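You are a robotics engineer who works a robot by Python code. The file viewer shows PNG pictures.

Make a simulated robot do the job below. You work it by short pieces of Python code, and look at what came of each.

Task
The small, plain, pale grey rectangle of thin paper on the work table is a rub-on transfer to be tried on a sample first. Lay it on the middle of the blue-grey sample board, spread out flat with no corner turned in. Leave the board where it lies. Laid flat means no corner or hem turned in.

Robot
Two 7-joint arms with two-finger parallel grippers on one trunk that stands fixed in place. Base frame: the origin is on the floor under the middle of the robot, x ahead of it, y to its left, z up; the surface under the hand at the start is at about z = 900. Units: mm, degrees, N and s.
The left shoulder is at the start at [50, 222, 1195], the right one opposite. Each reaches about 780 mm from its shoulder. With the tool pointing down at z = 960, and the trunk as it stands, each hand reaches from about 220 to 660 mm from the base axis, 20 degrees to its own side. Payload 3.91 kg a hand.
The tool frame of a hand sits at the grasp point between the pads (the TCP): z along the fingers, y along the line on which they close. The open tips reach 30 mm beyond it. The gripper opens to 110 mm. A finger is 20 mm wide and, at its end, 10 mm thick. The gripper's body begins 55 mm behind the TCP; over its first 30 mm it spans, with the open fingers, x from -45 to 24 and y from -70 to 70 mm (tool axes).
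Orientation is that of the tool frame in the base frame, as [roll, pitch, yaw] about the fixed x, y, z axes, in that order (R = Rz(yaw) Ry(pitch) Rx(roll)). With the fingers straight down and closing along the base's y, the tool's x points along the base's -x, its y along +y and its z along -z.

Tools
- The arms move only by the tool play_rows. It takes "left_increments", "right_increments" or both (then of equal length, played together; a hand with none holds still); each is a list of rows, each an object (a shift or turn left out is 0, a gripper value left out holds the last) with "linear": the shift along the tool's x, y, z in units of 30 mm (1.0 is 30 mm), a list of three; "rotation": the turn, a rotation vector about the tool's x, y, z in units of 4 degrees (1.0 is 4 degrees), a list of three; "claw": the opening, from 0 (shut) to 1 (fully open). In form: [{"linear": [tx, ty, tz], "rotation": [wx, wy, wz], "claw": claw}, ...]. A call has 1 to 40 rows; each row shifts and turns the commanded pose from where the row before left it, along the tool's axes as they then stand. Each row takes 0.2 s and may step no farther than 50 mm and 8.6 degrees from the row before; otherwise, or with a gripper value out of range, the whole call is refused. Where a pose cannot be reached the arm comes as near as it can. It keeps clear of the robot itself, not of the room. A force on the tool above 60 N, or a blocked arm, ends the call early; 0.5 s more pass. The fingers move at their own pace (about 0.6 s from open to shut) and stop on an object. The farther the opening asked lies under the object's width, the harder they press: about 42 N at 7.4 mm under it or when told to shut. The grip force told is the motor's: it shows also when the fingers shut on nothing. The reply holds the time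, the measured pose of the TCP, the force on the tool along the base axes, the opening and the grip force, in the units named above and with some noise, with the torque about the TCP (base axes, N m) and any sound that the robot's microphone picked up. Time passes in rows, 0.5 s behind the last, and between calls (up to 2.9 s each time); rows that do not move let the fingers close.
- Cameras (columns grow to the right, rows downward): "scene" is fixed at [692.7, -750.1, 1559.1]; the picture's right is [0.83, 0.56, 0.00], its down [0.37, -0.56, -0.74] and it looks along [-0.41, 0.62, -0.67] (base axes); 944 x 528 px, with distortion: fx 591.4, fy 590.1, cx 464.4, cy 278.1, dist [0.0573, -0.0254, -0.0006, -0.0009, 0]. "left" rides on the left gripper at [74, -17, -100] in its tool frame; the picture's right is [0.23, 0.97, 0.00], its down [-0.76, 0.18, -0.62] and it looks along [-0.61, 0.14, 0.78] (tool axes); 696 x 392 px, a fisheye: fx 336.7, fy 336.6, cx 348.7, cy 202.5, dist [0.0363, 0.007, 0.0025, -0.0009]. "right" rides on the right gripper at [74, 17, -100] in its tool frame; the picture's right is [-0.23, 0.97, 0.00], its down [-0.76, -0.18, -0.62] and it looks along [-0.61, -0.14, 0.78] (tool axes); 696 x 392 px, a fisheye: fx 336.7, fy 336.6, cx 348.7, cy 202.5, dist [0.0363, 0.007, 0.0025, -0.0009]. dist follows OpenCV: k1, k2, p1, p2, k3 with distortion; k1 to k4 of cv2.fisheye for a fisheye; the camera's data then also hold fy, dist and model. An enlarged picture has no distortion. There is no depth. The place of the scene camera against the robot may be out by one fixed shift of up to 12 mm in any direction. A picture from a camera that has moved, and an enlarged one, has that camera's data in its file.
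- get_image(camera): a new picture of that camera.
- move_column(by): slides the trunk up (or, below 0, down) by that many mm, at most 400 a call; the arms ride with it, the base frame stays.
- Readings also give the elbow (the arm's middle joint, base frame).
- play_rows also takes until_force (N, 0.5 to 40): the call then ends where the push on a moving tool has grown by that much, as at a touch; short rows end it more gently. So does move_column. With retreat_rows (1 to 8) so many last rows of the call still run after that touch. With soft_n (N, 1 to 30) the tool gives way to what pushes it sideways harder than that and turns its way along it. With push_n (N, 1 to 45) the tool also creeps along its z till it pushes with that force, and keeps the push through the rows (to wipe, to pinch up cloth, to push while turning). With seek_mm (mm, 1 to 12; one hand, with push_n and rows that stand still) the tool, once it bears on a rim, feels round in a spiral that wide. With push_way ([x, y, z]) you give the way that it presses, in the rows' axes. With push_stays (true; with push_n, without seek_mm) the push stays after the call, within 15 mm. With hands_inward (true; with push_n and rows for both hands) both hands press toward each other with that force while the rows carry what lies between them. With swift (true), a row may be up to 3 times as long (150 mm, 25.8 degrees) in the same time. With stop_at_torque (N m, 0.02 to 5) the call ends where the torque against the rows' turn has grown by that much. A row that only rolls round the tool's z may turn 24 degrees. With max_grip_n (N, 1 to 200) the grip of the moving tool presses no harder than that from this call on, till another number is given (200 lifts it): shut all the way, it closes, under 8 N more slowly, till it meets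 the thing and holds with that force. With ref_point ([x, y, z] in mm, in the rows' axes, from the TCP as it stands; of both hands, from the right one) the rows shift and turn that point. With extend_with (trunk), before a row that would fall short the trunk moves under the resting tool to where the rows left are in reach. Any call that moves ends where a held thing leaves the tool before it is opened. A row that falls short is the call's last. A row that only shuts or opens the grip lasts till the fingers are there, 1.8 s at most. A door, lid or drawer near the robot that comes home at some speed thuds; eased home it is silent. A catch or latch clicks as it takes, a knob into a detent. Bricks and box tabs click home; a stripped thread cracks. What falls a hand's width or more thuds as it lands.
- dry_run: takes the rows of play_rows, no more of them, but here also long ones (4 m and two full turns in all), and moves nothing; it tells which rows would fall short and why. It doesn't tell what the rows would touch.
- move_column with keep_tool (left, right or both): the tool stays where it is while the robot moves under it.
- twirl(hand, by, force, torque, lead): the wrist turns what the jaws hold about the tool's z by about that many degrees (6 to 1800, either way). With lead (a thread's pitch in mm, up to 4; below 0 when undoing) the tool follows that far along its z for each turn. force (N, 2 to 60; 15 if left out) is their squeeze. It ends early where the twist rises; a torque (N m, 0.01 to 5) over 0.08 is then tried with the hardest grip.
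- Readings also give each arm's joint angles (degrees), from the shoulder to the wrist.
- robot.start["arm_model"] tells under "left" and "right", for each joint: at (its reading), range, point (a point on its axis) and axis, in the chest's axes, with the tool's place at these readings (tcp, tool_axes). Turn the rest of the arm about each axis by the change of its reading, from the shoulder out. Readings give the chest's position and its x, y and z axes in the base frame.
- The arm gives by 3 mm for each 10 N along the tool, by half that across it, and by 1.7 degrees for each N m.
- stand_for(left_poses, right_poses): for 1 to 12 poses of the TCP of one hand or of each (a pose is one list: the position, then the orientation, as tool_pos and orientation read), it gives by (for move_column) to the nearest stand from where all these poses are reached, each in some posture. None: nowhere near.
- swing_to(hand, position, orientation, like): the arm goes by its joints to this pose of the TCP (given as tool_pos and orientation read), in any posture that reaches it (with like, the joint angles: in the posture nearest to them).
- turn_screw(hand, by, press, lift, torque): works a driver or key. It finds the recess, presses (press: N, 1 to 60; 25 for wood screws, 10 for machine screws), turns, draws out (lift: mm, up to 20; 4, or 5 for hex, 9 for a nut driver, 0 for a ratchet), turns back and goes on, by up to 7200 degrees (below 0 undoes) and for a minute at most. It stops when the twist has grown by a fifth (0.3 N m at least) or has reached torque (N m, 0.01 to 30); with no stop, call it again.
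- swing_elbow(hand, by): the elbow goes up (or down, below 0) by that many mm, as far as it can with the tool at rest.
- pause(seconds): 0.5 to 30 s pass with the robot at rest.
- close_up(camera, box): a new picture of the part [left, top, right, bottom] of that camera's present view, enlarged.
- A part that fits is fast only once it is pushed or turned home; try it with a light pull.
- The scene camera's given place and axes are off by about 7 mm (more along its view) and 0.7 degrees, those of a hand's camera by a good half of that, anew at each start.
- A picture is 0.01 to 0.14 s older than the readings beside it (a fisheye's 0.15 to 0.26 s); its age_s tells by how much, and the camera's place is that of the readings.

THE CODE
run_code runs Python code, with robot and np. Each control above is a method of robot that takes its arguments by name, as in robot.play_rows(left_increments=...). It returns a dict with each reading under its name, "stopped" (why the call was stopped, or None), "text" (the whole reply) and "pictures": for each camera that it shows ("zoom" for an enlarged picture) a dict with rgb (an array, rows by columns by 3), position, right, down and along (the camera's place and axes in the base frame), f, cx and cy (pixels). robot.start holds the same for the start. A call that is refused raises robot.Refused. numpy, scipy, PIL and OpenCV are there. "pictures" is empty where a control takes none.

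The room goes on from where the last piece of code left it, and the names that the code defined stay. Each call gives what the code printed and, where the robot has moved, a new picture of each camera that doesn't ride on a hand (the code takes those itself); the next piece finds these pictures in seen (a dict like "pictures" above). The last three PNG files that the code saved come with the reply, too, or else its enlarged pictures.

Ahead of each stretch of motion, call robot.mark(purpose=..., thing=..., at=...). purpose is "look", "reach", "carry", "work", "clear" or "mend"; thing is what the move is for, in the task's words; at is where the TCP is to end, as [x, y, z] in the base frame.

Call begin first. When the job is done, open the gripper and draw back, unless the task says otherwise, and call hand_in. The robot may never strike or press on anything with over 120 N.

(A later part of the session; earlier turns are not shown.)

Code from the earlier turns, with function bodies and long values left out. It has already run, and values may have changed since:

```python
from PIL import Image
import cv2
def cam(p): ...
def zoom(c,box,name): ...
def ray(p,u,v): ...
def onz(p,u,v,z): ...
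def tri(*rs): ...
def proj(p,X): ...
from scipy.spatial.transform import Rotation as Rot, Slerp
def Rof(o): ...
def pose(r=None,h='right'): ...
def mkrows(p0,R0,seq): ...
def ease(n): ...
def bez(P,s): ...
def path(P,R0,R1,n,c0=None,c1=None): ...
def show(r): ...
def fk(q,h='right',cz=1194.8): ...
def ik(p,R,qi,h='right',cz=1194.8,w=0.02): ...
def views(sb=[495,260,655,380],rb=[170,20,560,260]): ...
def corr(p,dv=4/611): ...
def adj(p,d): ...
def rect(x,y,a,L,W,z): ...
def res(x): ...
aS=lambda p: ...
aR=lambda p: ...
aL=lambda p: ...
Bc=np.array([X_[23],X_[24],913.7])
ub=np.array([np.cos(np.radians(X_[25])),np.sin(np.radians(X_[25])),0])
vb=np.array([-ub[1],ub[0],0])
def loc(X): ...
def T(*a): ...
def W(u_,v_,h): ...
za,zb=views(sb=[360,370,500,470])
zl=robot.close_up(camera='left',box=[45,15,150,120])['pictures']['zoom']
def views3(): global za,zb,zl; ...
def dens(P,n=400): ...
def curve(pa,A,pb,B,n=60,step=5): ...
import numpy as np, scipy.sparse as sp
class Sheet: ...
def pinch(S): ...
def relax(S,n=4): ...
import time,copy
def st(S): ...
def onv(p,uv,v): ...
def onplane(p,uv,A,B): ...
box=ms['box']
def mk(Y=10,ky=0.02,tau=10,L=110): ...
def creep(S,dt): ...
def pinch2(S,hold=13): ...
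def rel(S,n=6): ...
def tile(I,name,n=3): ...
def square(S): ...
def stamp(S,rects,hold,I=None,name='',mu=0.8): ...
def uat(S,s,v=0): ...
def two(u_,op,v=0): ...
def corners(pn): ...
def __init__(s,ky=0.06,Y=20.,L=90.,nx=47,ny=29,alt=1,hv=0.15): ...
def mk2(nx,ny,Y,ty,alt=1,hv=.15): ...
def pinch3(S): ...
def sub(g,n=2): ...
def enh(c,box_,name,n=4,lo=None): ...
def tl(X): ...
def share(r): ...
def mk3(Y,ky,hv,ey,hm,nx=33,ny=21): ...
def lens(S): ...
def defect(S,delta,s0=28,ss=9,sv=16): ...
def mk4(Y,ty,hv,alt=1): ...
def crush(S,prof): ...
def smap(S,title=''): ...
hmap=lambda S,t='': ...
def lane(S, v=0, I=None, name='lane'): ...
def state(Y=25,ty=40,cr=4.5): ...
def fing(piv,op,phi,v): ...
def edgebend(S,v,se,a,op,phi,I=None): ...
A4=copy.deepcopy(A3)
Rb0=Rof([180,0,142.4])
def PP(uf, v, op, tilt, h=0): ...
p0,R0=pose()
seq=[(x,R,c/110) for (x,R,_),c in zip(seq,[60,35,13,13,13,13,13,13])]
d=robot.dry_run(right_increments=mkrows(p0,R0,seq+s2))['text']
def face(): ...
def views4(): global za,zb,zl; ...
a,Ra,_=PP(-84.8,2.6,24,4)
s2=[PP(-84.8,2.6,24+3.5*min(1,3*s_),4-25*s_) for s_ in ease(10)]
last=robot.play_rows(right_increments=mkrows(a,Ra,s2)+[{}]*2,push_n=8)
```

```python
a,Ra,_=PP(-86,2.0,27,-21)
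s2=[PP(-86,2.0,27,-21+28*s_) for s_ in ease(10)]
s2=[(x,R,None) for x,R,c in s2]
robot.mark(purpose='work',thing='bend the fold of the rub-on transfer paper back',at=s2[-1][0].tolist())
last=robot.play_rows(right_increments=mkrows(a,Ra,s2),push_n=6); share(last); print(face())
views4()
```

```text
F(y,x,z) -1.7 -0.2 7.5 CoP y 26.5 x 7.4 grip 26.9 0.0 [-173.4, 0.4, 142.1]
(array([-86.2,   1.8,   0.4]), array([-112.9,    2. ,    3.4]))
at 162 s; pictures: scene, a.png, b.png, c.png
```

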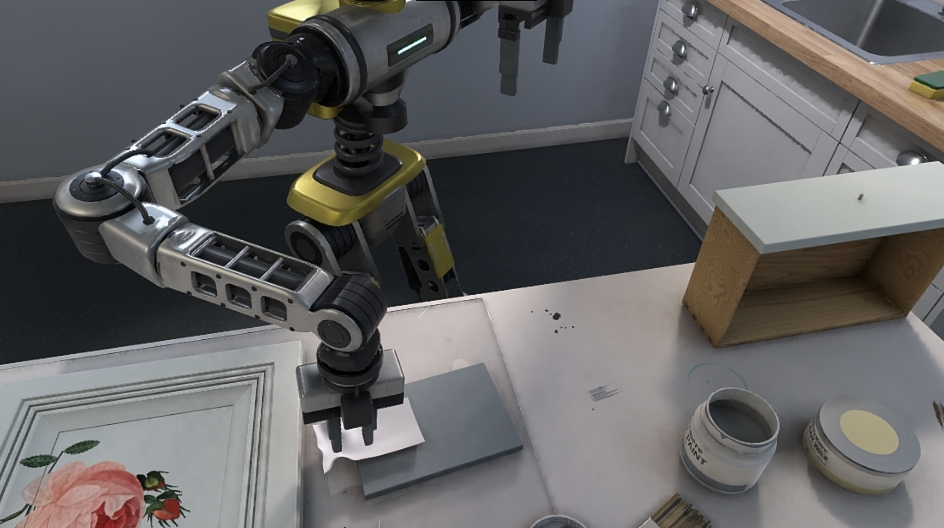

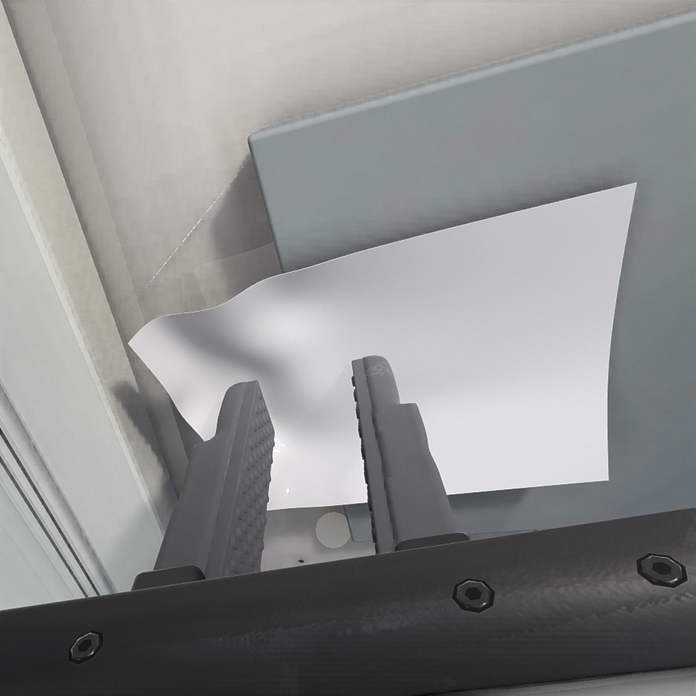

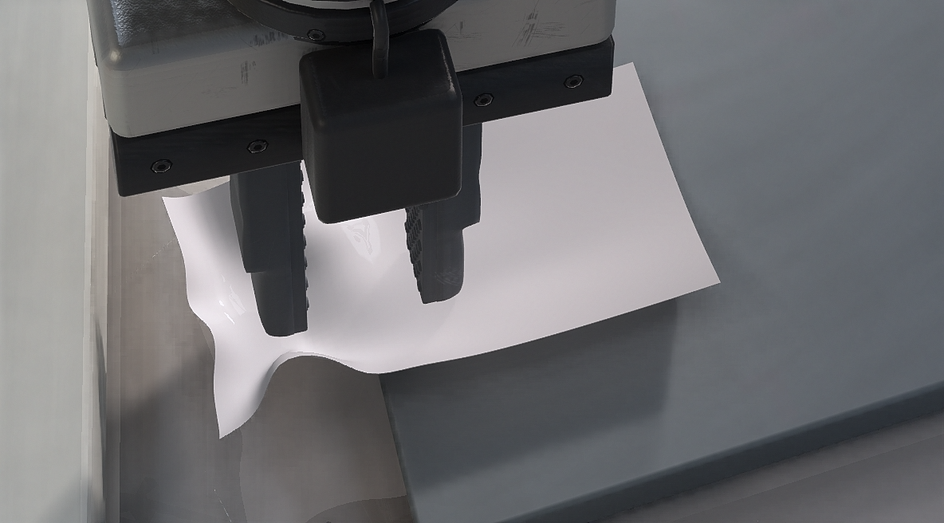

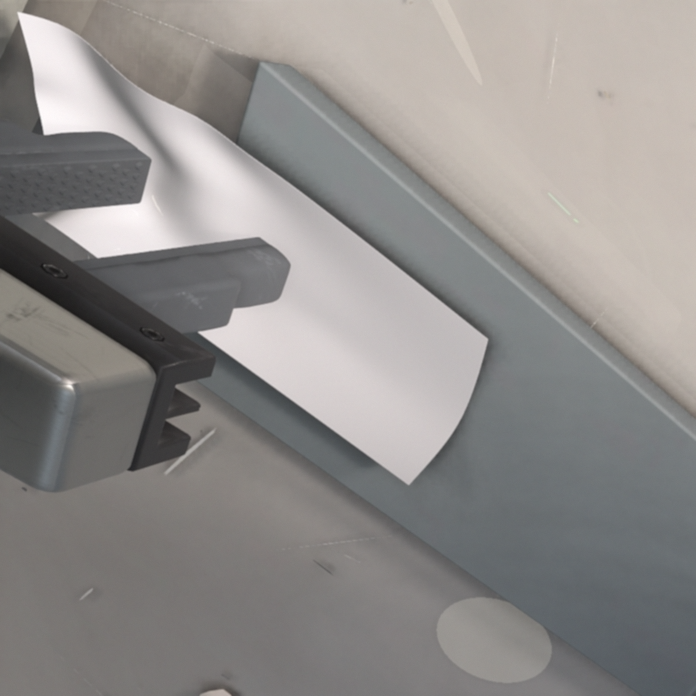

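```python
corners({'NL':dict(l=(488,339),r=(637,182),s=(633,63)),'FL':dict(s=(720,283),l=(410,486),r=(608,480)),'NS':dict(s=(161,197),l=(19,12),r=(128,344)),'FS':dict(s=(220,439),l=(44,213))})
a,Ra,_=PP(-86.2,1.8,27,7)
s2=[PP(-86.2+80*s_,1.8-1.5*s_,27,7)[:2]+(None,) for s_ in ease(11)]
robot.mark(purpose='work',thing='slide the rub-on transfer paper to the middle of the board',at=s2[-1][0].tolist())
last=robot.play_rows(right_increments=mkrows(a,Ra,s2),push_n=5); share(last); print(face())
p0,R0=pose()
sl=Slerp([0,1],Rot.concatenate([R0,Rb0]))
seq=[(p0+[0,0,h]+ub*d,sl(f),None) for h,d,f in ((2,0,0),(5,0,0),(9,0,0),(14,1,.1),(20,4,.35),(26,9,.65),(31,14,.9),(34,17,1))]
robot.mark(purpose='clear',thing='rub-on transfer paper',at=seq[-1][0].tolist())
last=robot.play_rows(right_increments=mkrows(p0,R0,seq)); print(loc(pose()[0]))
views3()
```

```text
NL (array([-18. ,  44.6,   4.2]), [1.1, 0.7, 1.0])
FL (array([-16.4, -33.1,  14.2]), [0.4, 0.7, 0.5])
NS (array([-141.6,   35. ,   16.7]), [0.9, 0.8, 0.1])
FS (array([-136.6,  -33.6,   10.5]), [2.2, 2.2])
F(y,x,z) -2.6 -0.1 5.6 CoP y 26.2 x 5.8 grip 26.6 0.0 [-173.3, 0.4, 142.2]
(array([-7.1,  1.6, -0.1]), array([-33.5,   1.8,   3. ]))
[ 1.1  1.8 63.1]
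at 167 s; pictures: scene, a.png, b.png, c.png
```

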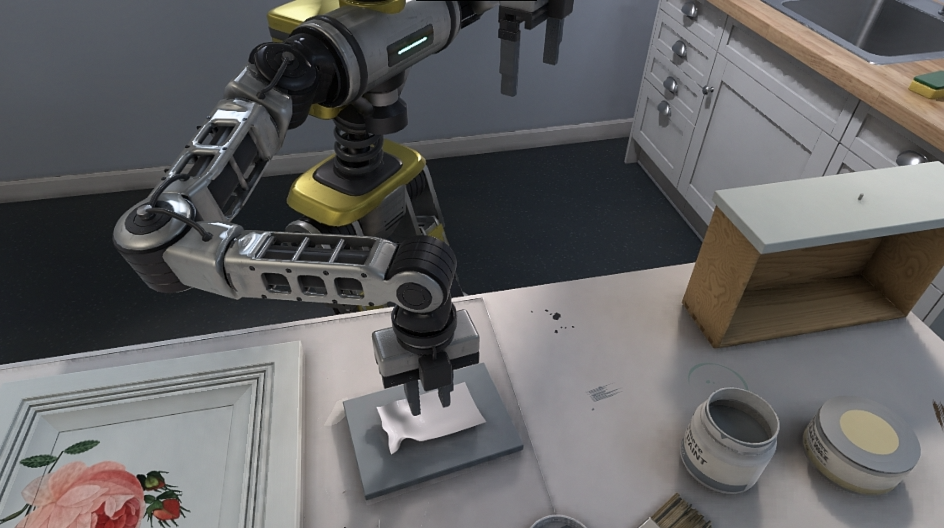

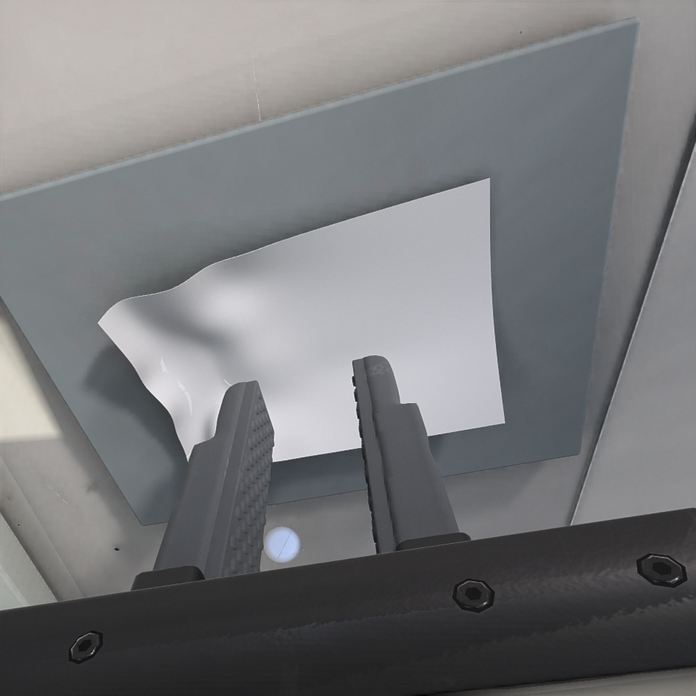

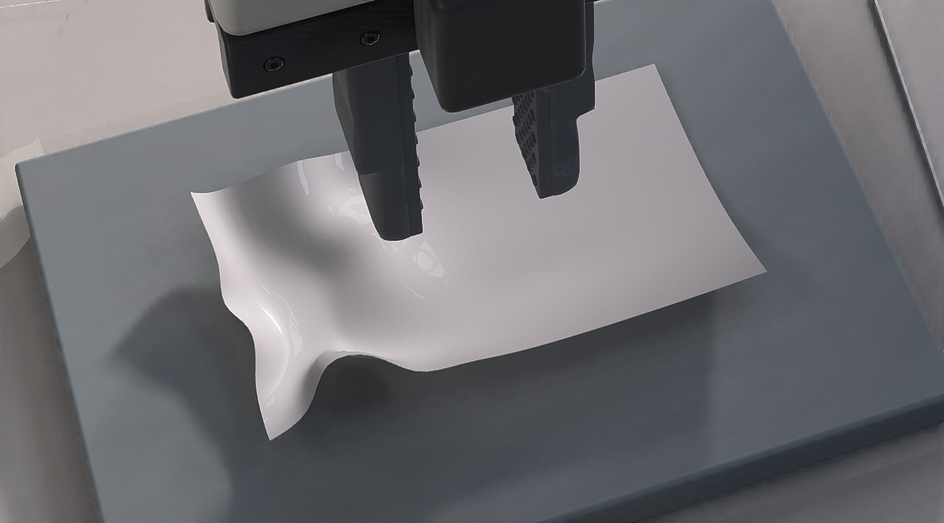

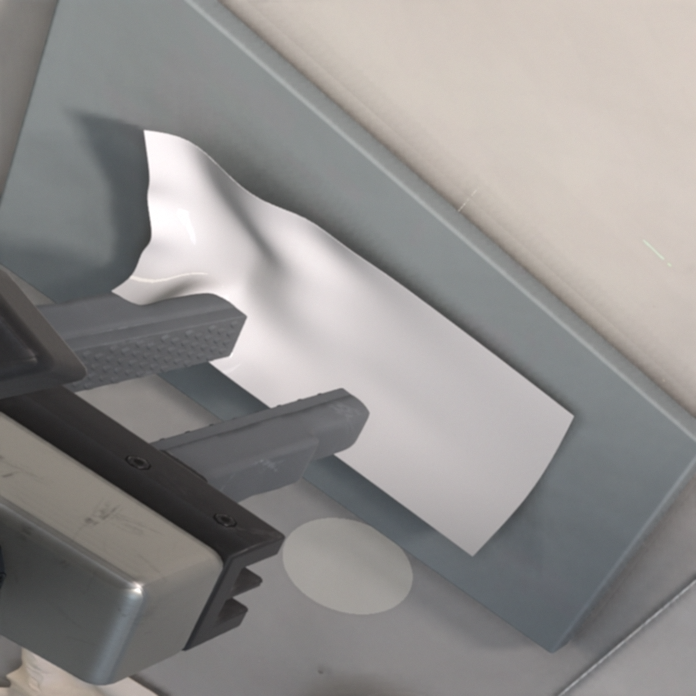

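```python
corners({'NL':dict(l=(575,416),r=(490,178),s=(654,64)),'FL':dict(s=(768,271),l=(473,556),r=(505,423)),'NS':dict(s=(190,192),l=(144,130),r=(97,323)),'FS':dict(s=(270,441),l=(111,291)),
'nval':dict(l=(303,215),r=(214,263)),'mid':dict(s=(245,322),r=(163,407),l=(148,245)),'mid2':dict(s=(224,300),r=(143,383))})
def match(pa,uvs,pb,B):
    B=dens(B,300); RB=[ray(pb,*b) for b in B]
    for uv in uvs:
        r=ray(pa,*uv); e=np.array([np.abs(np.cross(r[1],q[1])@(q[0]-r[0]))/np.linalg.norm(np.cross(r[1],q[1])) for q in RB]); ks=[k for k in range(1,299) if e[k]<=e[k-1] and e[k]<e[k+1] and e[k]<1.0]
        print(uv,[(B[k].round(),loc(tri(r,RB[k])[0])) for k in ks])
farS=[(270,441),(300,416),(312,395),(322,368),(338,357),(360,354),(385,360),(405,369),(425,372),(460,365),(530,349),(620,318),(700,293),(768,271)]
match(aR(za),[(276,462),(320,455),(362,448),(430,436)],aS(zb),farS)
z12=zoom('right',[200,75,370,200],'a.png')
zs12=zoom('scene',[370,385,490,458],'b.png')
```

```text
NL (array([62.1, 42.9,  3.4]), [0.6, 0.5, 0.3])
FL (array([ 63.4, -34. ,  17.5]), [0.3, 0.7, 0.4])
NS (array([-61.2,  32.8,  18.8]), [0.4, 0.7, 0.4])
FS (array([-59.4, -36.4,  13.9]), [0.4, 0.4])
nval (array([-22.4,  41.3,  12.7]), [1.9, 1.9])
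mid (array([-55.5,  -4.8,  14.8]), [1.4, 2.6, 3.1])
mid2 (array([-60.1,   6.3,   9.8]), [0.4, 0.4])
(276, 462) [(array([422., 372.]), array([-21.6, -33.1,  17.6]))]
(320, 455) [(array([495., 357.]), array([ -4.5, -34.3,  16.5]))]
(362, 448) [(array([562., 338.]), array([ 11.7, -34.7,  16.5]))]
(430, 436) [(array([663., 305.]), array([ 37. , -34.4,  17.1]))]
a.png 3.71 times; it has an f, cx and cy of its own {'position': array([ 375.9, -347.5, 1077. ]), 'right': array([ 0.8,  0.6, -0. ]), 'down': array([ 0.5, -0.6,  0.6]), 'along': array([ 0.4, -0.5, -0.8]), 'f': 1248.3, 'cx': 613.4, 'cy': 615.5, 'age_s': 0.184} (696, 696, 3)
b.png 7.20 times; it has an f, cx and cy of its own {'position': array([ 692.7, -750.1, 1559.1]), 'right': array([0.8, 0.6, 0. ]), 'down': array([ 0.4, -0.6, -0.7]), 'along': array([-0.4,  0.6, -0.7]), 'f': 4256.4, 'cx': 718.3, 'cy': -768.9, 'age_s': 0.085} (523, 944, 3)
at 167 s; pictures: a.png, b.png
```

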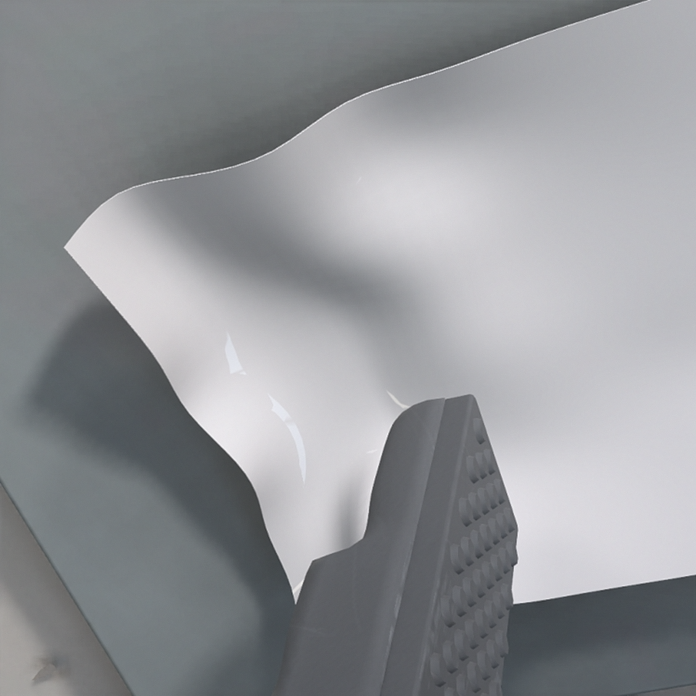

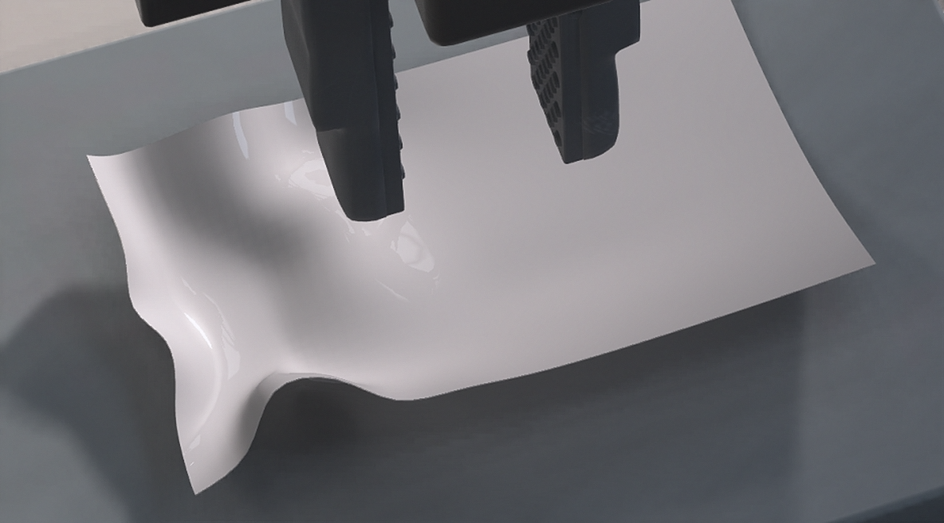

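```python
p0,R0=pose()
R1=Rof([181.4,0,144.7]); up=Rot.from_euler('z',2.3,degrees=True).apply(ub)
tg=W(20,1.0,1.5)
robot.mark(purpose='work',thing='spread the rub-on transfer paper taut',at=(W(20,1,0)-18*up).tolist())
seq=path([p0,tg+[0,0,28],tg+[0,0,12],tg],R0,R1,7)
seq=[(x,R,c/110) for (x,R,_),c in zip(seq,[35,48,56,56,56,56,56])]
last=robot.play_rows(right_increments=mkrows(p0,R0,seq))
p0,R0=pose(); print(loc(p0),last['right_orientation'])
seq=[(p0-[0,0,1],R0,None)]*3; n=9
for k in range(1,n+1): seq.append((p0-[0,0,1]-up*18.5*k/n,R0,(56+36*k/n)/110))
last=robot.play_rows(right_increments=mkrows(p0,R0,seq),push_n=8); share(last); print(face())
views3()
```

```text
[18.8 -0.5 31.8] [-178.8, -0.1, 144.4]
F(y,x,z) 2.0 -0.1 9.2 CoP y 43.6 x 0.9 grip 92.1 1.1 [-179.8, 0.0, 144.8]
(array([48.8,  0.3, -0.3]), array([-43.2,  -3.5,   0.1]))
at 171 s; pictures: scene, a.png, b.png, c.png
```

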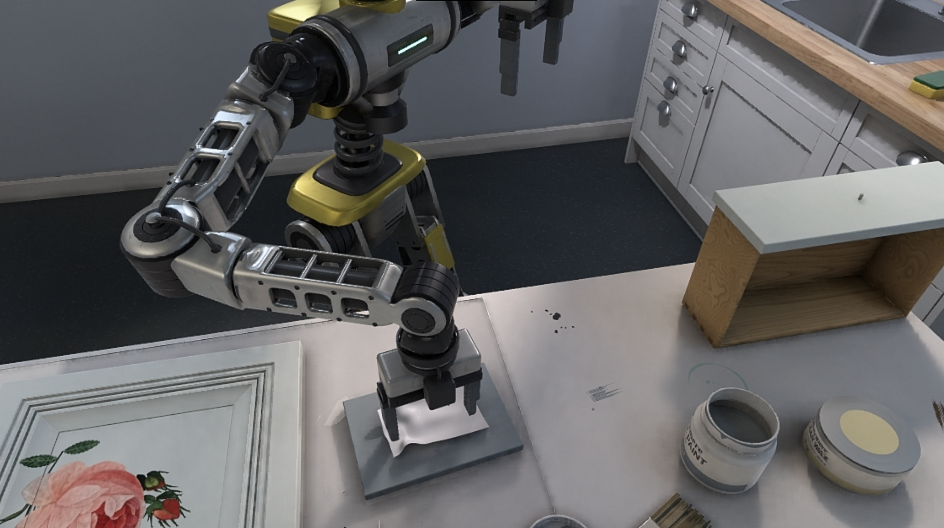

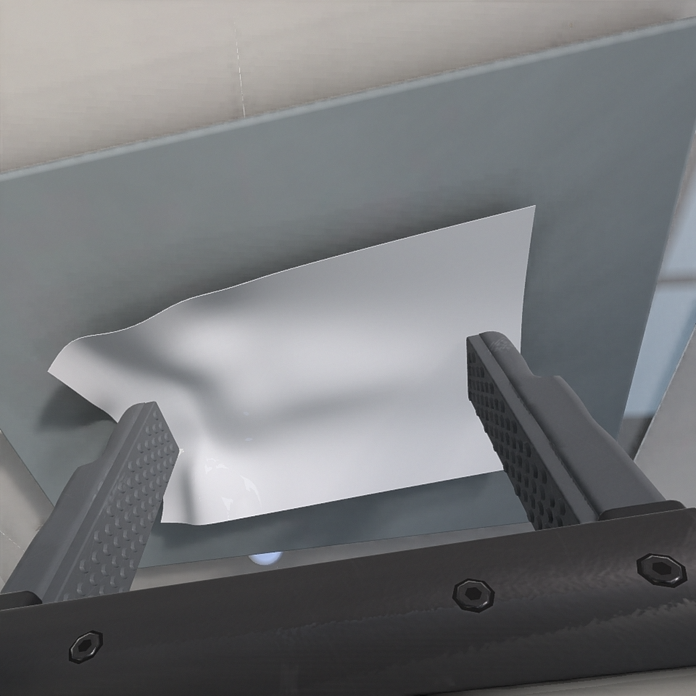

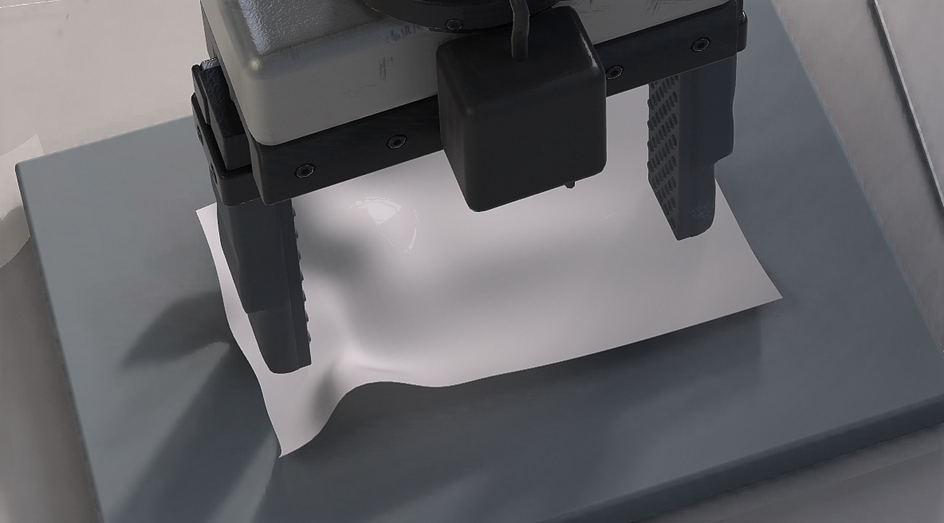

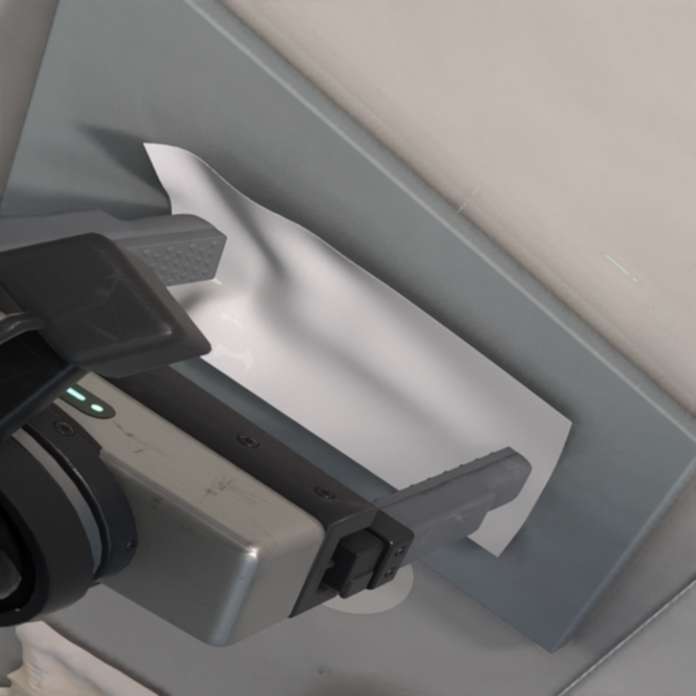

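```python
def strip():
    p,R=pose(); out=[]
    for x,y0,y1 in ((13,-70,-53),(16,57,74)):
        ys=np.arange(y0,y1,0.05); P=[p+R.apply([x,y,29.6]) for y in ys]
        q=aR(za); uv=np.array([proj(q,X) for X in P],np.float32)
        g=cv2.remap(za['rgb'][:,:,0].astype(np.float32),uv[None,:,0].copy(),uv[None,:,1].copy(),cv2.INTER_LINEAR)[0]
        d=np.abs(np.convolve(g,np.r_[np.ones(8),-np.ones(8)],'valid')); out.append(ys[np.argmax(d)+8])
    print('strip',np.round(out,1),round(out[1]-out[0],1))
strip()
last=robot.play_rows(right_increments=[{'rotation':[-0.6/4,0,0],'linear':[0,0,2/30]}]*2+[{}]*6,push_n=44); d=share(last)
views3(); strip()
if abs(d)<14:
    last=robot.play_rows(right_increments=[{'claw':98/110}]+[{}]*3,push_n=44); share(last)
    views3(); strip()
```

```text
strip [-67.6  61.4] 129.0
F(y,x,z) -0.1 1.6 42.78 CoP y -8.7 x 5.3 grip 92.0 0.0 [-180.0, 0.4, 144.9]
strip [-67.4  63.3] 130.6
F(y,x,z) 1.1 1.0 43.6 CoP y -8.7 x 5.8 grip 95.7 0.1 [-180.0, 0.4, 144.7]
strip [-68.8  62.5] 131.2
at 174 s; pictures: scene, a.png, b.png, c.png
```

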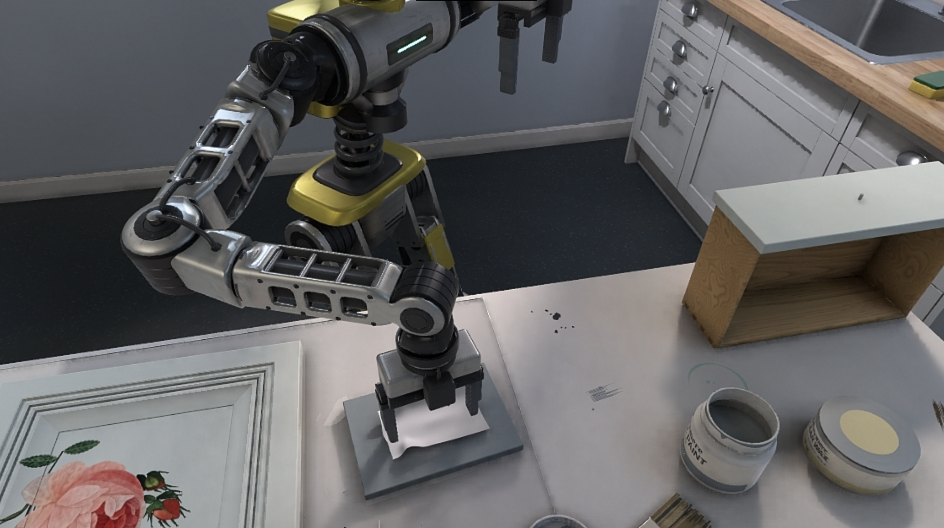

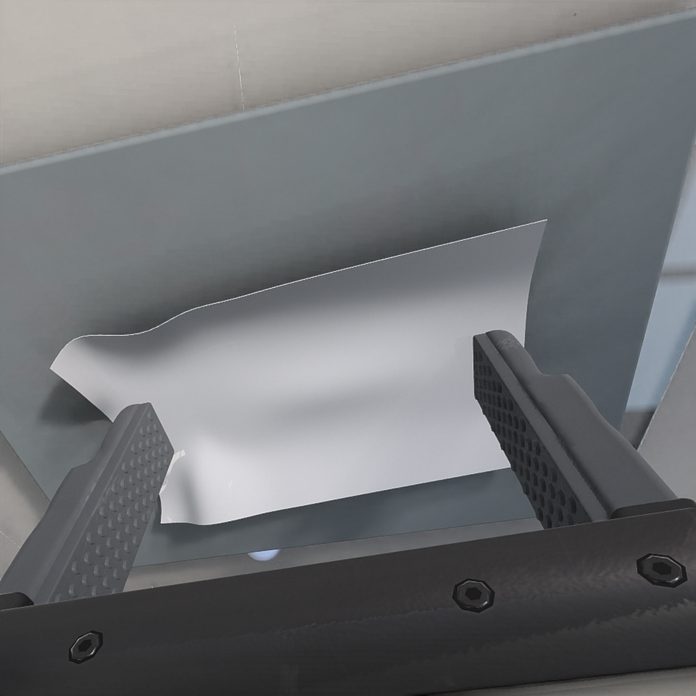

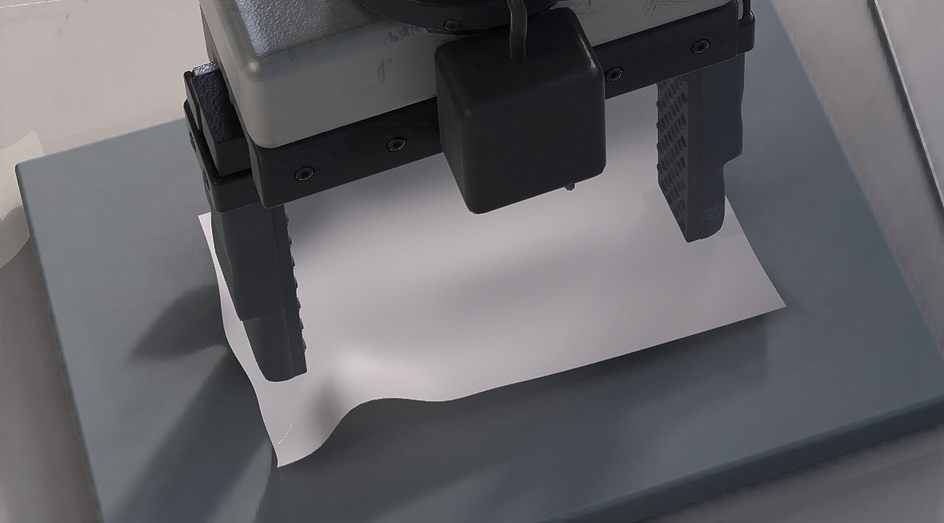

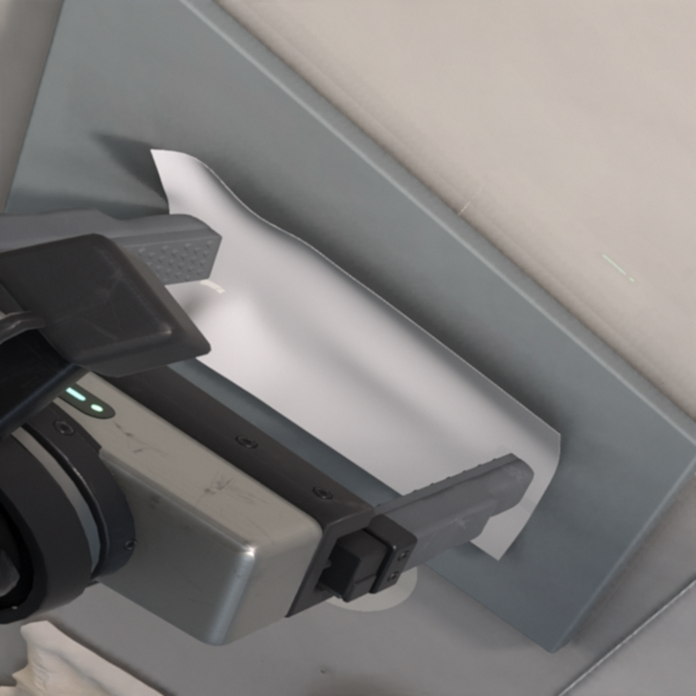

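```python
for uv in [(227,335),(240,362),(256,392)]: print('short',[tl(onz(aS(zb),*uv,913.7+h))[:2] for h in (0.5,2)])
for uv in [(114,424)]: print('short r',[tl(onz(aR(za),*uv,913.7+h))[:2] for h in (0.5,2)])
for uv in [(528,310),(525,340)]: print('long',[tl(onz(aR(za),*uv,913.7+h))[:2] for h in (0.5,2)])
for uv in [(727,200),(745,236)]: print('long s',[tl(onz(aS(zb),*uv,913.7+h))[:2] for h in (0.5,2)])
corners({'NL':dict(l=(561,434),r=(547,219)),'FL':dict(s=(786,307),l=(499,560)),'NS':dict(s=(197,215),l=(150,149),r=(49,369)),'FS':dict(s=(279,467),r=(165,522))})
t=zoom('scene',[378,420,428,462],'a.png'); t=zoom('scene',[445,395,495,437],'b.png')
```

```text
short [array([  7.6, -64.4]), array([  6.7, -64.6])]
short [array([ -0.6, -63.6]), array([ -1.6, -63.7])]
short [array([ -9.8, -62.3]), array([-10.8, -62.5])]
short r [array([  4.3, -64.8]), array([  5.1, -63.9])]
long [array([13.5, 62.4]), array([14.2, 61.9])]
long [array([ 4.6, 62.1]), array([ 5.4, 61.5])]
long s [array([-0.9, 62. ]), array([-1.9, 61.6])]
long s [array([-12.3,  62.1]), array([-13.3,  61.6])]
NL (array([64.3, 38.6, 10.8]), [0.5, 0.5])
FL (array([ 67.8, -37.8,   5.6]), [0.5, 0.5])
NS (array([-60.4,  27. ,  16.5]), [0.3, 0.6, 0.4])
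FS (array([-57.8, -39.8,   7. ]), [0.4, 0.4])
a.png 12.54 times; it has an f, cx and cy of its own {'position': array([ 692.7, -750.1, 1559.1]), 'right': array([0.8, 0.6, 0. ]), 'down': array([ 0.4, -0.6, -0.7]), 'along': array([-0.4,  0.6, -0.7]), 'f': 7416.5, 'cx': 1238.0, 'cy': -1776.5, 'age_s': 0.068} (523, 944, 3)
b.png 12.52 times; it has an f, cx and cy of its own {'position': array([ 692.7, -750.1, 1559.1]), 'right': array([0.8, 0.6, 0. ]), 'down': array([ 0.4, -0.6, -0.7]), 'along': array([-0.4,  0.6, -0.7]), 'f': 7401.7, 'cx': 401.5, 'cy': -1463.1, 'age_s': 0.068} (523, 944, 3)
at 174 s; pictures: a.png, b.png
```

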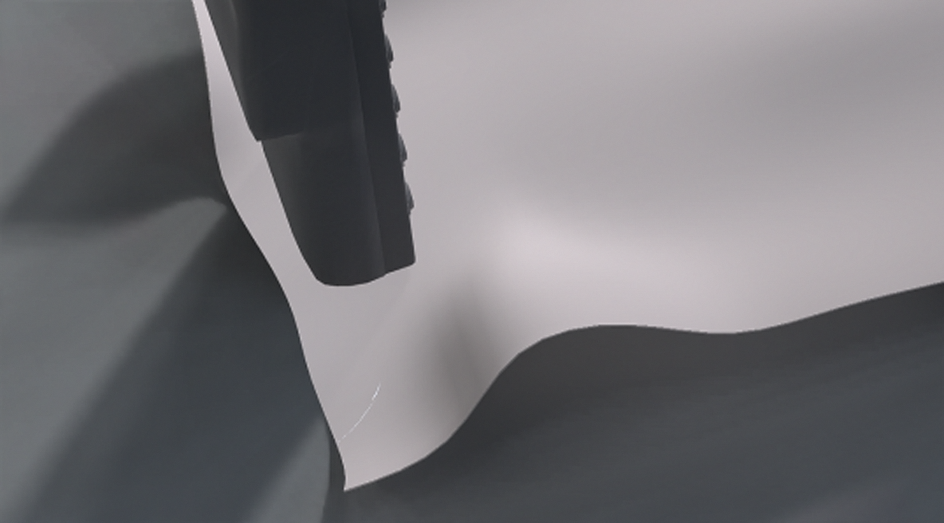

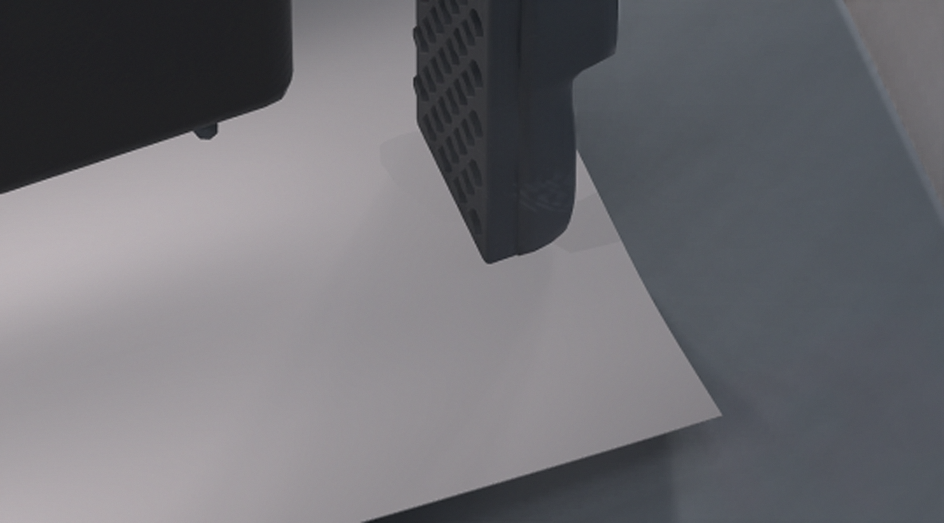

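```python
p0,R0=pose()
seq=[(p0+[0,0,h]+ub*d,R0,None) for h,d in ((4,0),(9,0),(13,0),(17,0),(22,0),(29,2),(37,6),(44,10),(48,12))]
robot.mark(purpose='clear',thing='rub-on transfer paper',at=(seq[-1][0]-[0,0,13]).tolist())
last=robot.play_rows(right_increments=mkrows(p0,R0,seq)); print(loc(pose()[0]),last['right_orientation'])
views3()
```

```text
[11.6 -1.5 53.7] [-179.8, 0.0, 144.9]
at 176 s; pictures: scene, a.png, b.png, c.png
```

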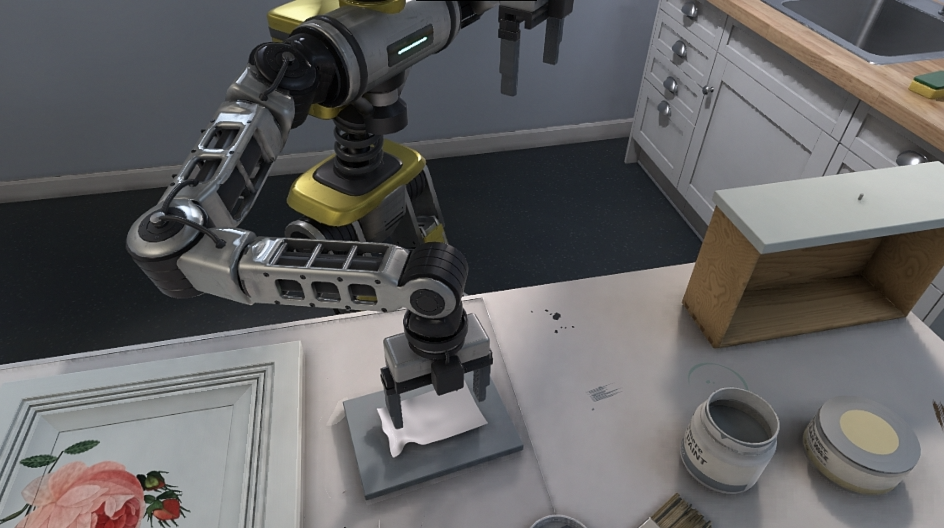

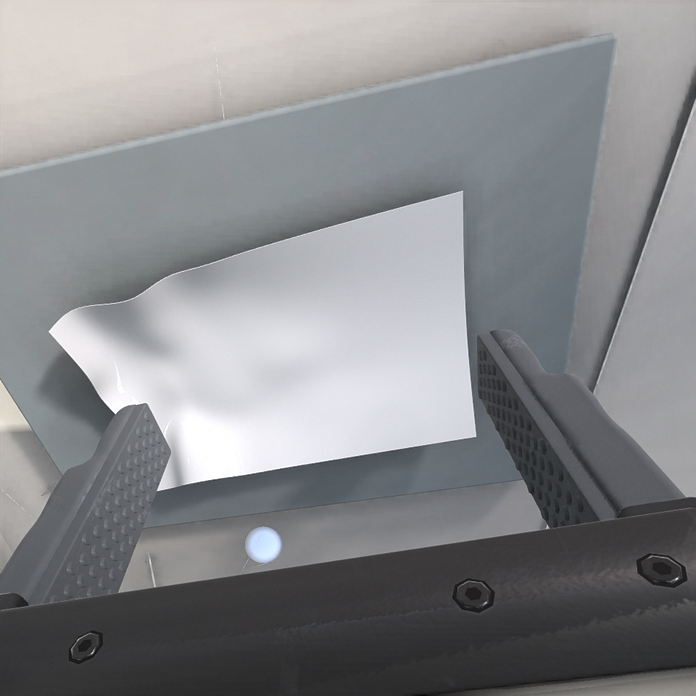

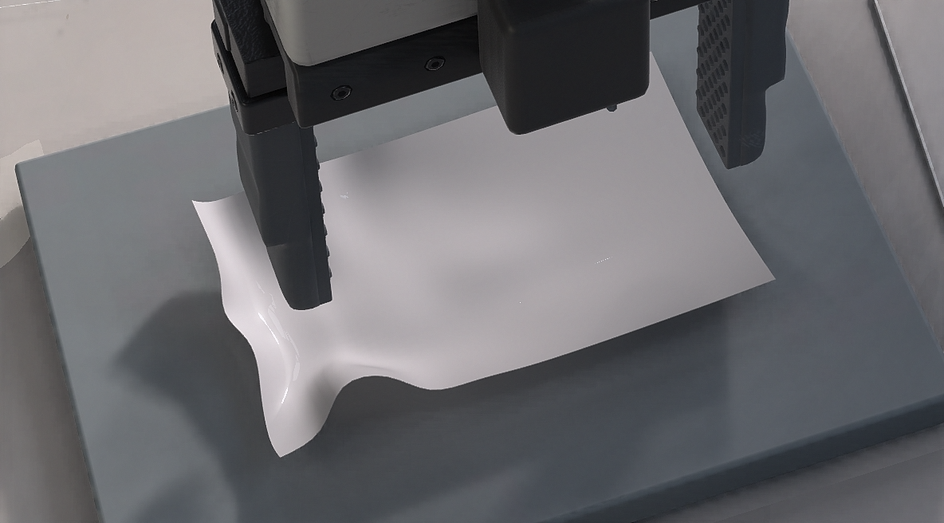

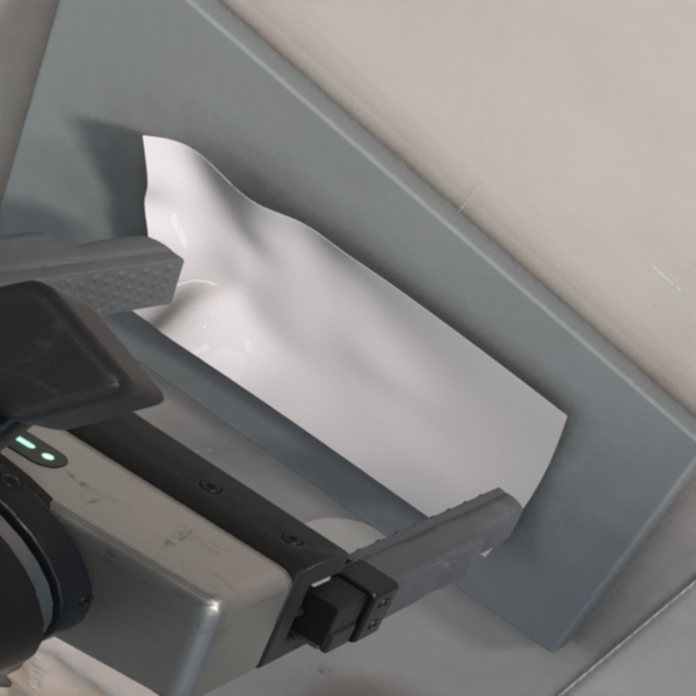

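```python
corners({'NL':dict(l=(568,416),r=(463,191)),'FL':dict(s=(776,280),r=(476,437)),'NS':dict(s=(191,200),l=(142,135),r=(48,331)),
'nval':dict(l=(300,221),r=(172,274)),'mid2':dict(s=(226,314),r=(103,397))})
farS=[(280,458),(300,446),(318,431),(328,412),(337,393),(350,381),(368,376),(392,378),(415,386),(435,390),(460,385),(530,363),(620,330),(700,304),(776,280)]
match(aR(za),[(162,490),(175,489),(190,486),(210,482),(240,478),(280,470),(340,459),(400,449)],aS(zb),farS)
match(aL(zl),[(135,313),(150,324),(165,336),(185,349),(210,364),(235,382),(280,413)],aS(zb),farS)
nearR=[(48,331),(60,317),(75,308),(100,304),(130,299),(150,286),(172,274),(210,264),(260,247),(340,223),(463,191)]
match(aS(zb),[(205,202),(225,198),(240,192),(325,163),(350,154),(400,138),(450,122)],aR(za),nearR)
match(aR(za),[(62,347),(80,366),(93,386),(112,410)],aS(zb),[(191,200),(208,240),(219,272),(222,300),(228,318),(245,337),(255,360),(262,400),(270,435),(280,458)])
print([loc(onz(aS(zb),280,458,913.7+h)) for h in (5,10)])
```

```text
NL (array([60.2, 43.3,  6.4]), [0.1, 0.1])
FL (array([ 64.8, -34.5,  12.9]), [0.9, 0.9])
NS (array([-61.9,  30.7,  18.8]), [0.8, 0.7, 0.4])
nval (array([-23.8,  38.7,  12.3]), [1.3, 1.3])
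mid2 (array([-60.7,   2.7,   9.5]), [0.6, 0.6])
(162, 490) [(array([286., 454.]), array([-56.1, -39.5,  11.2]))]
(175, 489) [(array([312., 436.]), array([-49.7, -38.2,  13.4]))]
(190, 486) [(array([343., 387.]), array([-40.2, -32.5,  20.1]))]
(210, 482) [(array([376., 377.]), array([-32.5, -32.2,  19.9]))]
(240, 478) [(array([420., 387.]), array([-22.9, -35.6,  15.5]))]
(280, 470) [(array([485., 377.]), array([ -7.8, -36.5,  13. ]))]
(340, 459) [(array([576., 346.]), array([ 14.9, -35.6,  12.8]))]
(400, 449) [(array([663., 316.]), array([ 37. , -34.8,  13. ]))]
(135, 313) [(array([296., 448.]), array([-53.9, -39.5,  12.4]))]
(150, 324) [(array([316., 433.]), array([-48.5, -38.1,  14. ]))]
(165, 336) [(array([342., 388.]), array([-40.5, -32.8,  20.1]))]
(185, 349) [(array([366., 376.]), array([-34.5, -31.9,  20.5]))]
(210, 364) [(array([394., 379.]), array([-28.4, -32.9,  18. ]))]
(235, 382) [(array([424., 388.]), array([-22.2, -35.7,  15. ]))]
(280, 413) [(array([481., 378.]), array([ -8.6, -36.6,  13.2]))]
(205, 202) [(array([ 67., 313.]), array([-57.6,  33.2,  12.1]))]
(225, 198) [(array([ 83., 307.]), array([-52.6,  33.7,  10.7]))]
(240, 192) [(array([ 94., 305.]), array([-48.9,  33.7,  11.5]))]
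(325, 163) [(array([163., 279.]), array([-26.6,  36.7,   9.2]))]
(350, 154) [(array([184., 271.]), array([-20. ,  37.6,   8.7]))]
(400, 138) [(array([226., 258.]), array([-6.9, 38.6,  8.1]))]
(450, 122) [(array([271., 244.]), array([ 6.6, 39.9,  7. ]))]
(62, 347) [(array([198., 216.]), array([-60.7,  25.4,  18.2]))]
(80, 366) [(array([210., 246.]), array([-59.7,  17.7,  15.9]))]
(93, 386) [(array([219., 274.]), array([-59.5,  10. ,  14.9]))]
(112, 410) [(array([232., 322.]), array([-59.5,  -1.6,  11.3]))]
[array([-57.3, -36.2,   5. ]), array([-57.6, -39.2,  10. ])]
at 176 s; pictures: none, as the robot has not moved
```

```python
from scipy.interpolate import RBFInterpolator, CubicSpline
def rs(P,n):
    P=np.array(P,float); d=np.r_[0,np.cumsum(np.linalg.norm(np.diff(P,axis=0),axis=1))]; print('len',round(d[-1],1)); return CubicSpline(d,P,bc_type='natural')(np.linspace(0,d[-1],n))
def build(far,near,short,long_,inner,Y,ky,hv):
    S=mk3(Y,ky,hv,1,1); S.kc=10; nx,ny=S.nx,S.ny
    f,n_,s_,l_=rs(far,nx),rs(near,nx),rs(short,ny),rs(long_,ny); a=np.linspace(0,1,nx)[:,None,None]; b=np.linspace(0,1,ny)[None,:,None]
    g=f[:,None]*(1-b)+n_[:,None]*b+s_[None]*(1-a)+l_[None]*a-(f[0]*(1-a)*(1-b)+f[-1]*a*(1-b)+n_[0]*(1-a)*b+n_[-1]*a*b)
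    K=np.vstack([f,n_,s_[1:-1],l_[1:-1],inner]); g[:,:,2]=RBFInterpolator(K[:,:2],K[:,2],kernel='cubic',smoothing=20)(g[:,:,:2].reshape(-1,2)).reshape(nx,ny)
    S.x=g.reshape(-1,3).copy(); S.x[:,2]-=S.x[:,2].min(); S.l0=np.linalg.norm(S.x[S.E[:,0]]-S.x[S.E[:,1]],axis=1); S.t0=S.ang(S.x); square(S)
    F=S.F; print('area',np.linalg.norm(np.cross(S.x[F[:,1]]-S.x[F[:,0]],S.x[F[:,2]]-S.x[F[:,0]]),axis=1).sum()/2/129.5/80); return S
far=[(-57.6,-39.6,11),(-49,-38.1,13.7),(-40.3,-32.7,20),(-33.5,-32,20.3),(-22.5,-35.6,15.2),(-8,-36.5,13),(15,-35.6,12.8),(37,-34.8,13),(64.8,-34.5,12.9)]
near=[(-61.9,30.7,18.8),(-53,33.7,14),(-44,34,15.5),(-35,34.5,16.5),(-24,38,11),(-7,39,8.5),(7,40,7.3),(60.2,43.3,6.4)]
short=[far[0],(-57,-28,7),(-56,-18,7),(-56,-10,10.5),(-60,0,10),(-60,10,13),(-60,18,15.5),near[0]]
long_=[far[-1],(63.7,-15,5),(62.5,4,1),(61.3,24,1.5),near[-1]]
inner=[(35,3,0.3),(10,2,1),(-8,1,2.5),(-20,0,3),(-33,-1,0),(-45,-2,2),(-8,-17,3),(-8,19,2),(30,-16,4),(30,22,1.5)]
t=time.time(); I=[]; BS=[]
for par in [(40,0.02,0.35),(100,0.01,0.3)]:
    B0=build(far,near,short,long_,inner,*par); BS.append(B0); I+= [hmap(B0,'now')]*2
    for s0,op in ((48,54),(65,54)):
        S=copy.deepcopy(B0); stamp(S,two(uat(S,s0,30),op,0),1,I,f'{s0} {op}',mu=0)
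tile(I,'a.png',6); print(time.time()-t)
```

```text
len 128.2
len 126.1
len 73.9
len 80.5
area 0.9377520054102357
len 128.2
len 126.1
len 73.9
len 80.5
area 0.9377520054102357
5.946425199508667
at 176 s; pictures: none, as the robot has not moved
```

View /workdir/runs/start0/a.png

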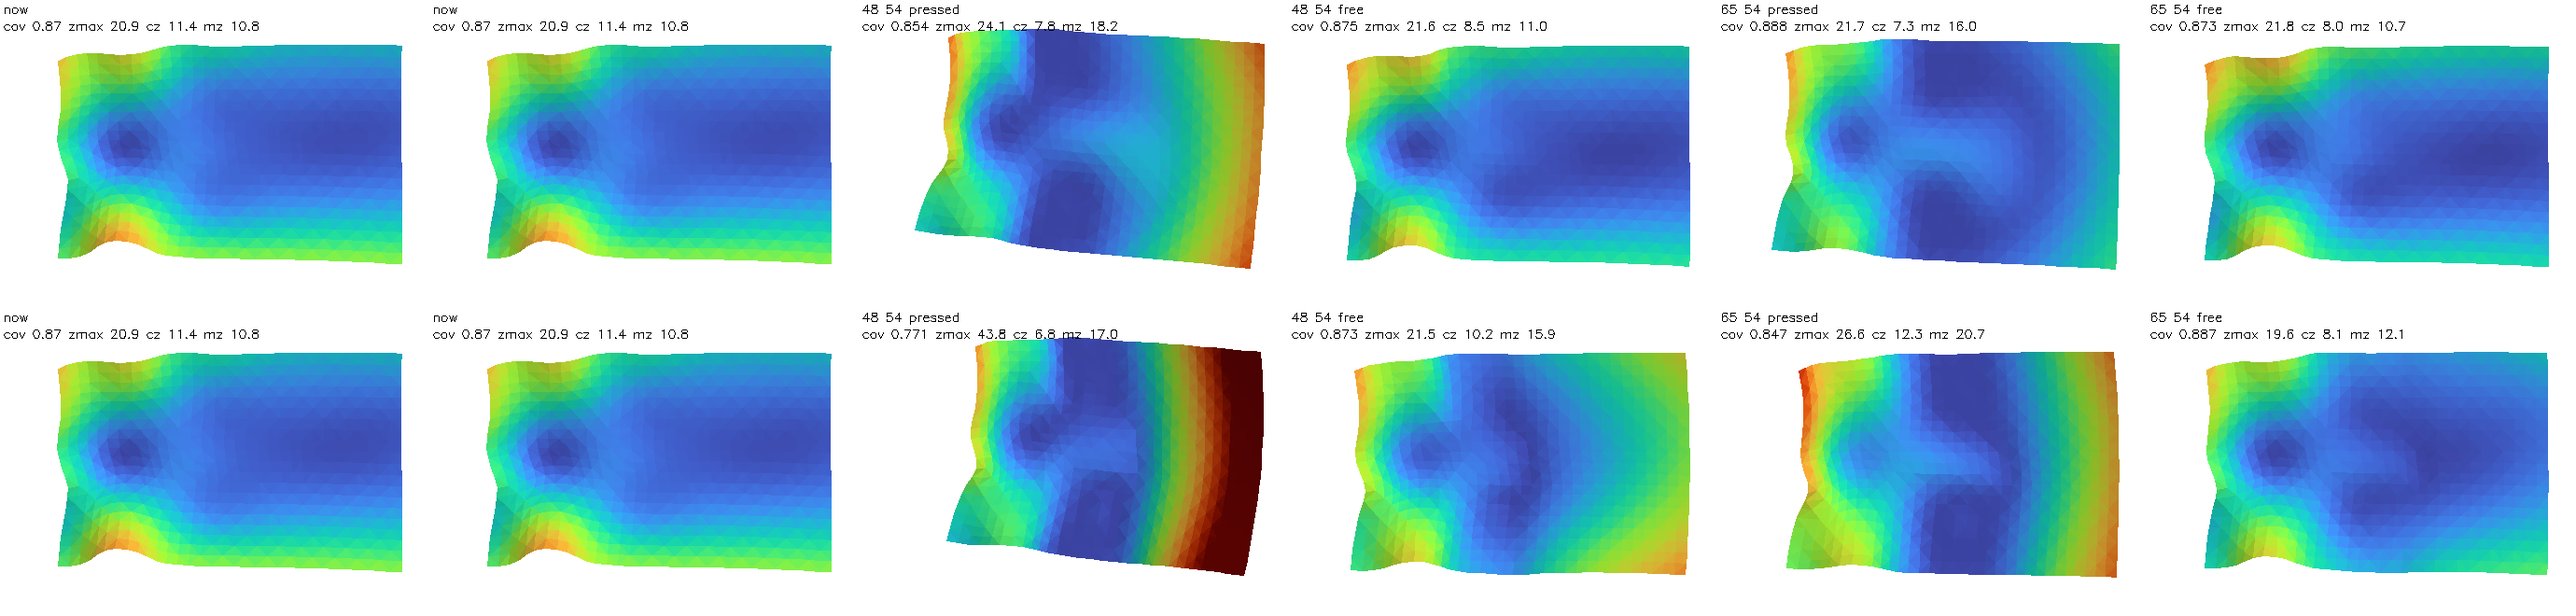

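```python
def spread(S,s0,op0,op1,I=None,name='',mu=0.8,zend=0.05):
    u0=uat(S,max(s0,0),28)+min(s0,0); g=S.grid(); i=int(round(max(s0,0)/129.5*(S.nx-1))); v0=(g[i,0,1]+g[i,-1,1])/2; z=0.3
    for r in two(u0,op0,v0):
        X=S.Wm@S.x; k=(X[:,0]>r[0]-2)&(X[:,0]<r[1]+2)&(X[:,1]>r[2]-2)&(X[:,1]<r[3]+2)
        if k.any(): z=max(z,X[k,2].max()+.3)
    n=int(z/0.7)+3; zs=np.linspace(z,zend,n); ops=np.linspace(op0,op1,n)
    for k in list(range(1,n)):
        S.step([box(*r,zs[k],(0,sg*(ops[k]-ops[k-1])/2,zs[k]-zs[k-1]),mu) for r,sg in zip(two(u0,ops[k],v0),(1,-1))],it=6)
    for k in range(3): S.step([box(*r,zend,mu=mu) for r in two(u0,op1,v0)])
    if I is not None: I.append(hmap(S,name+' pressed'))
    for b in np.arange(1,30,2.): S.step([box(*r,b,mu=0) for r in two(u0,op1,v0)],it=4)
    rel(S,5); square(S)
    if I is not None: I.append(hmap(S,name+' free'))
t=time.time(); I=[]
for B0 in BS+[A4]:
    S=copy.deepcopy(B0); spread(S,7,48,56,I,'flap'); spread(S,66,52,58,I,'then 66')
tile(I,'b.png',4); print(time.time()-t)
```

```text
8.164390802383423
at 176 s; pictures: b.png
```

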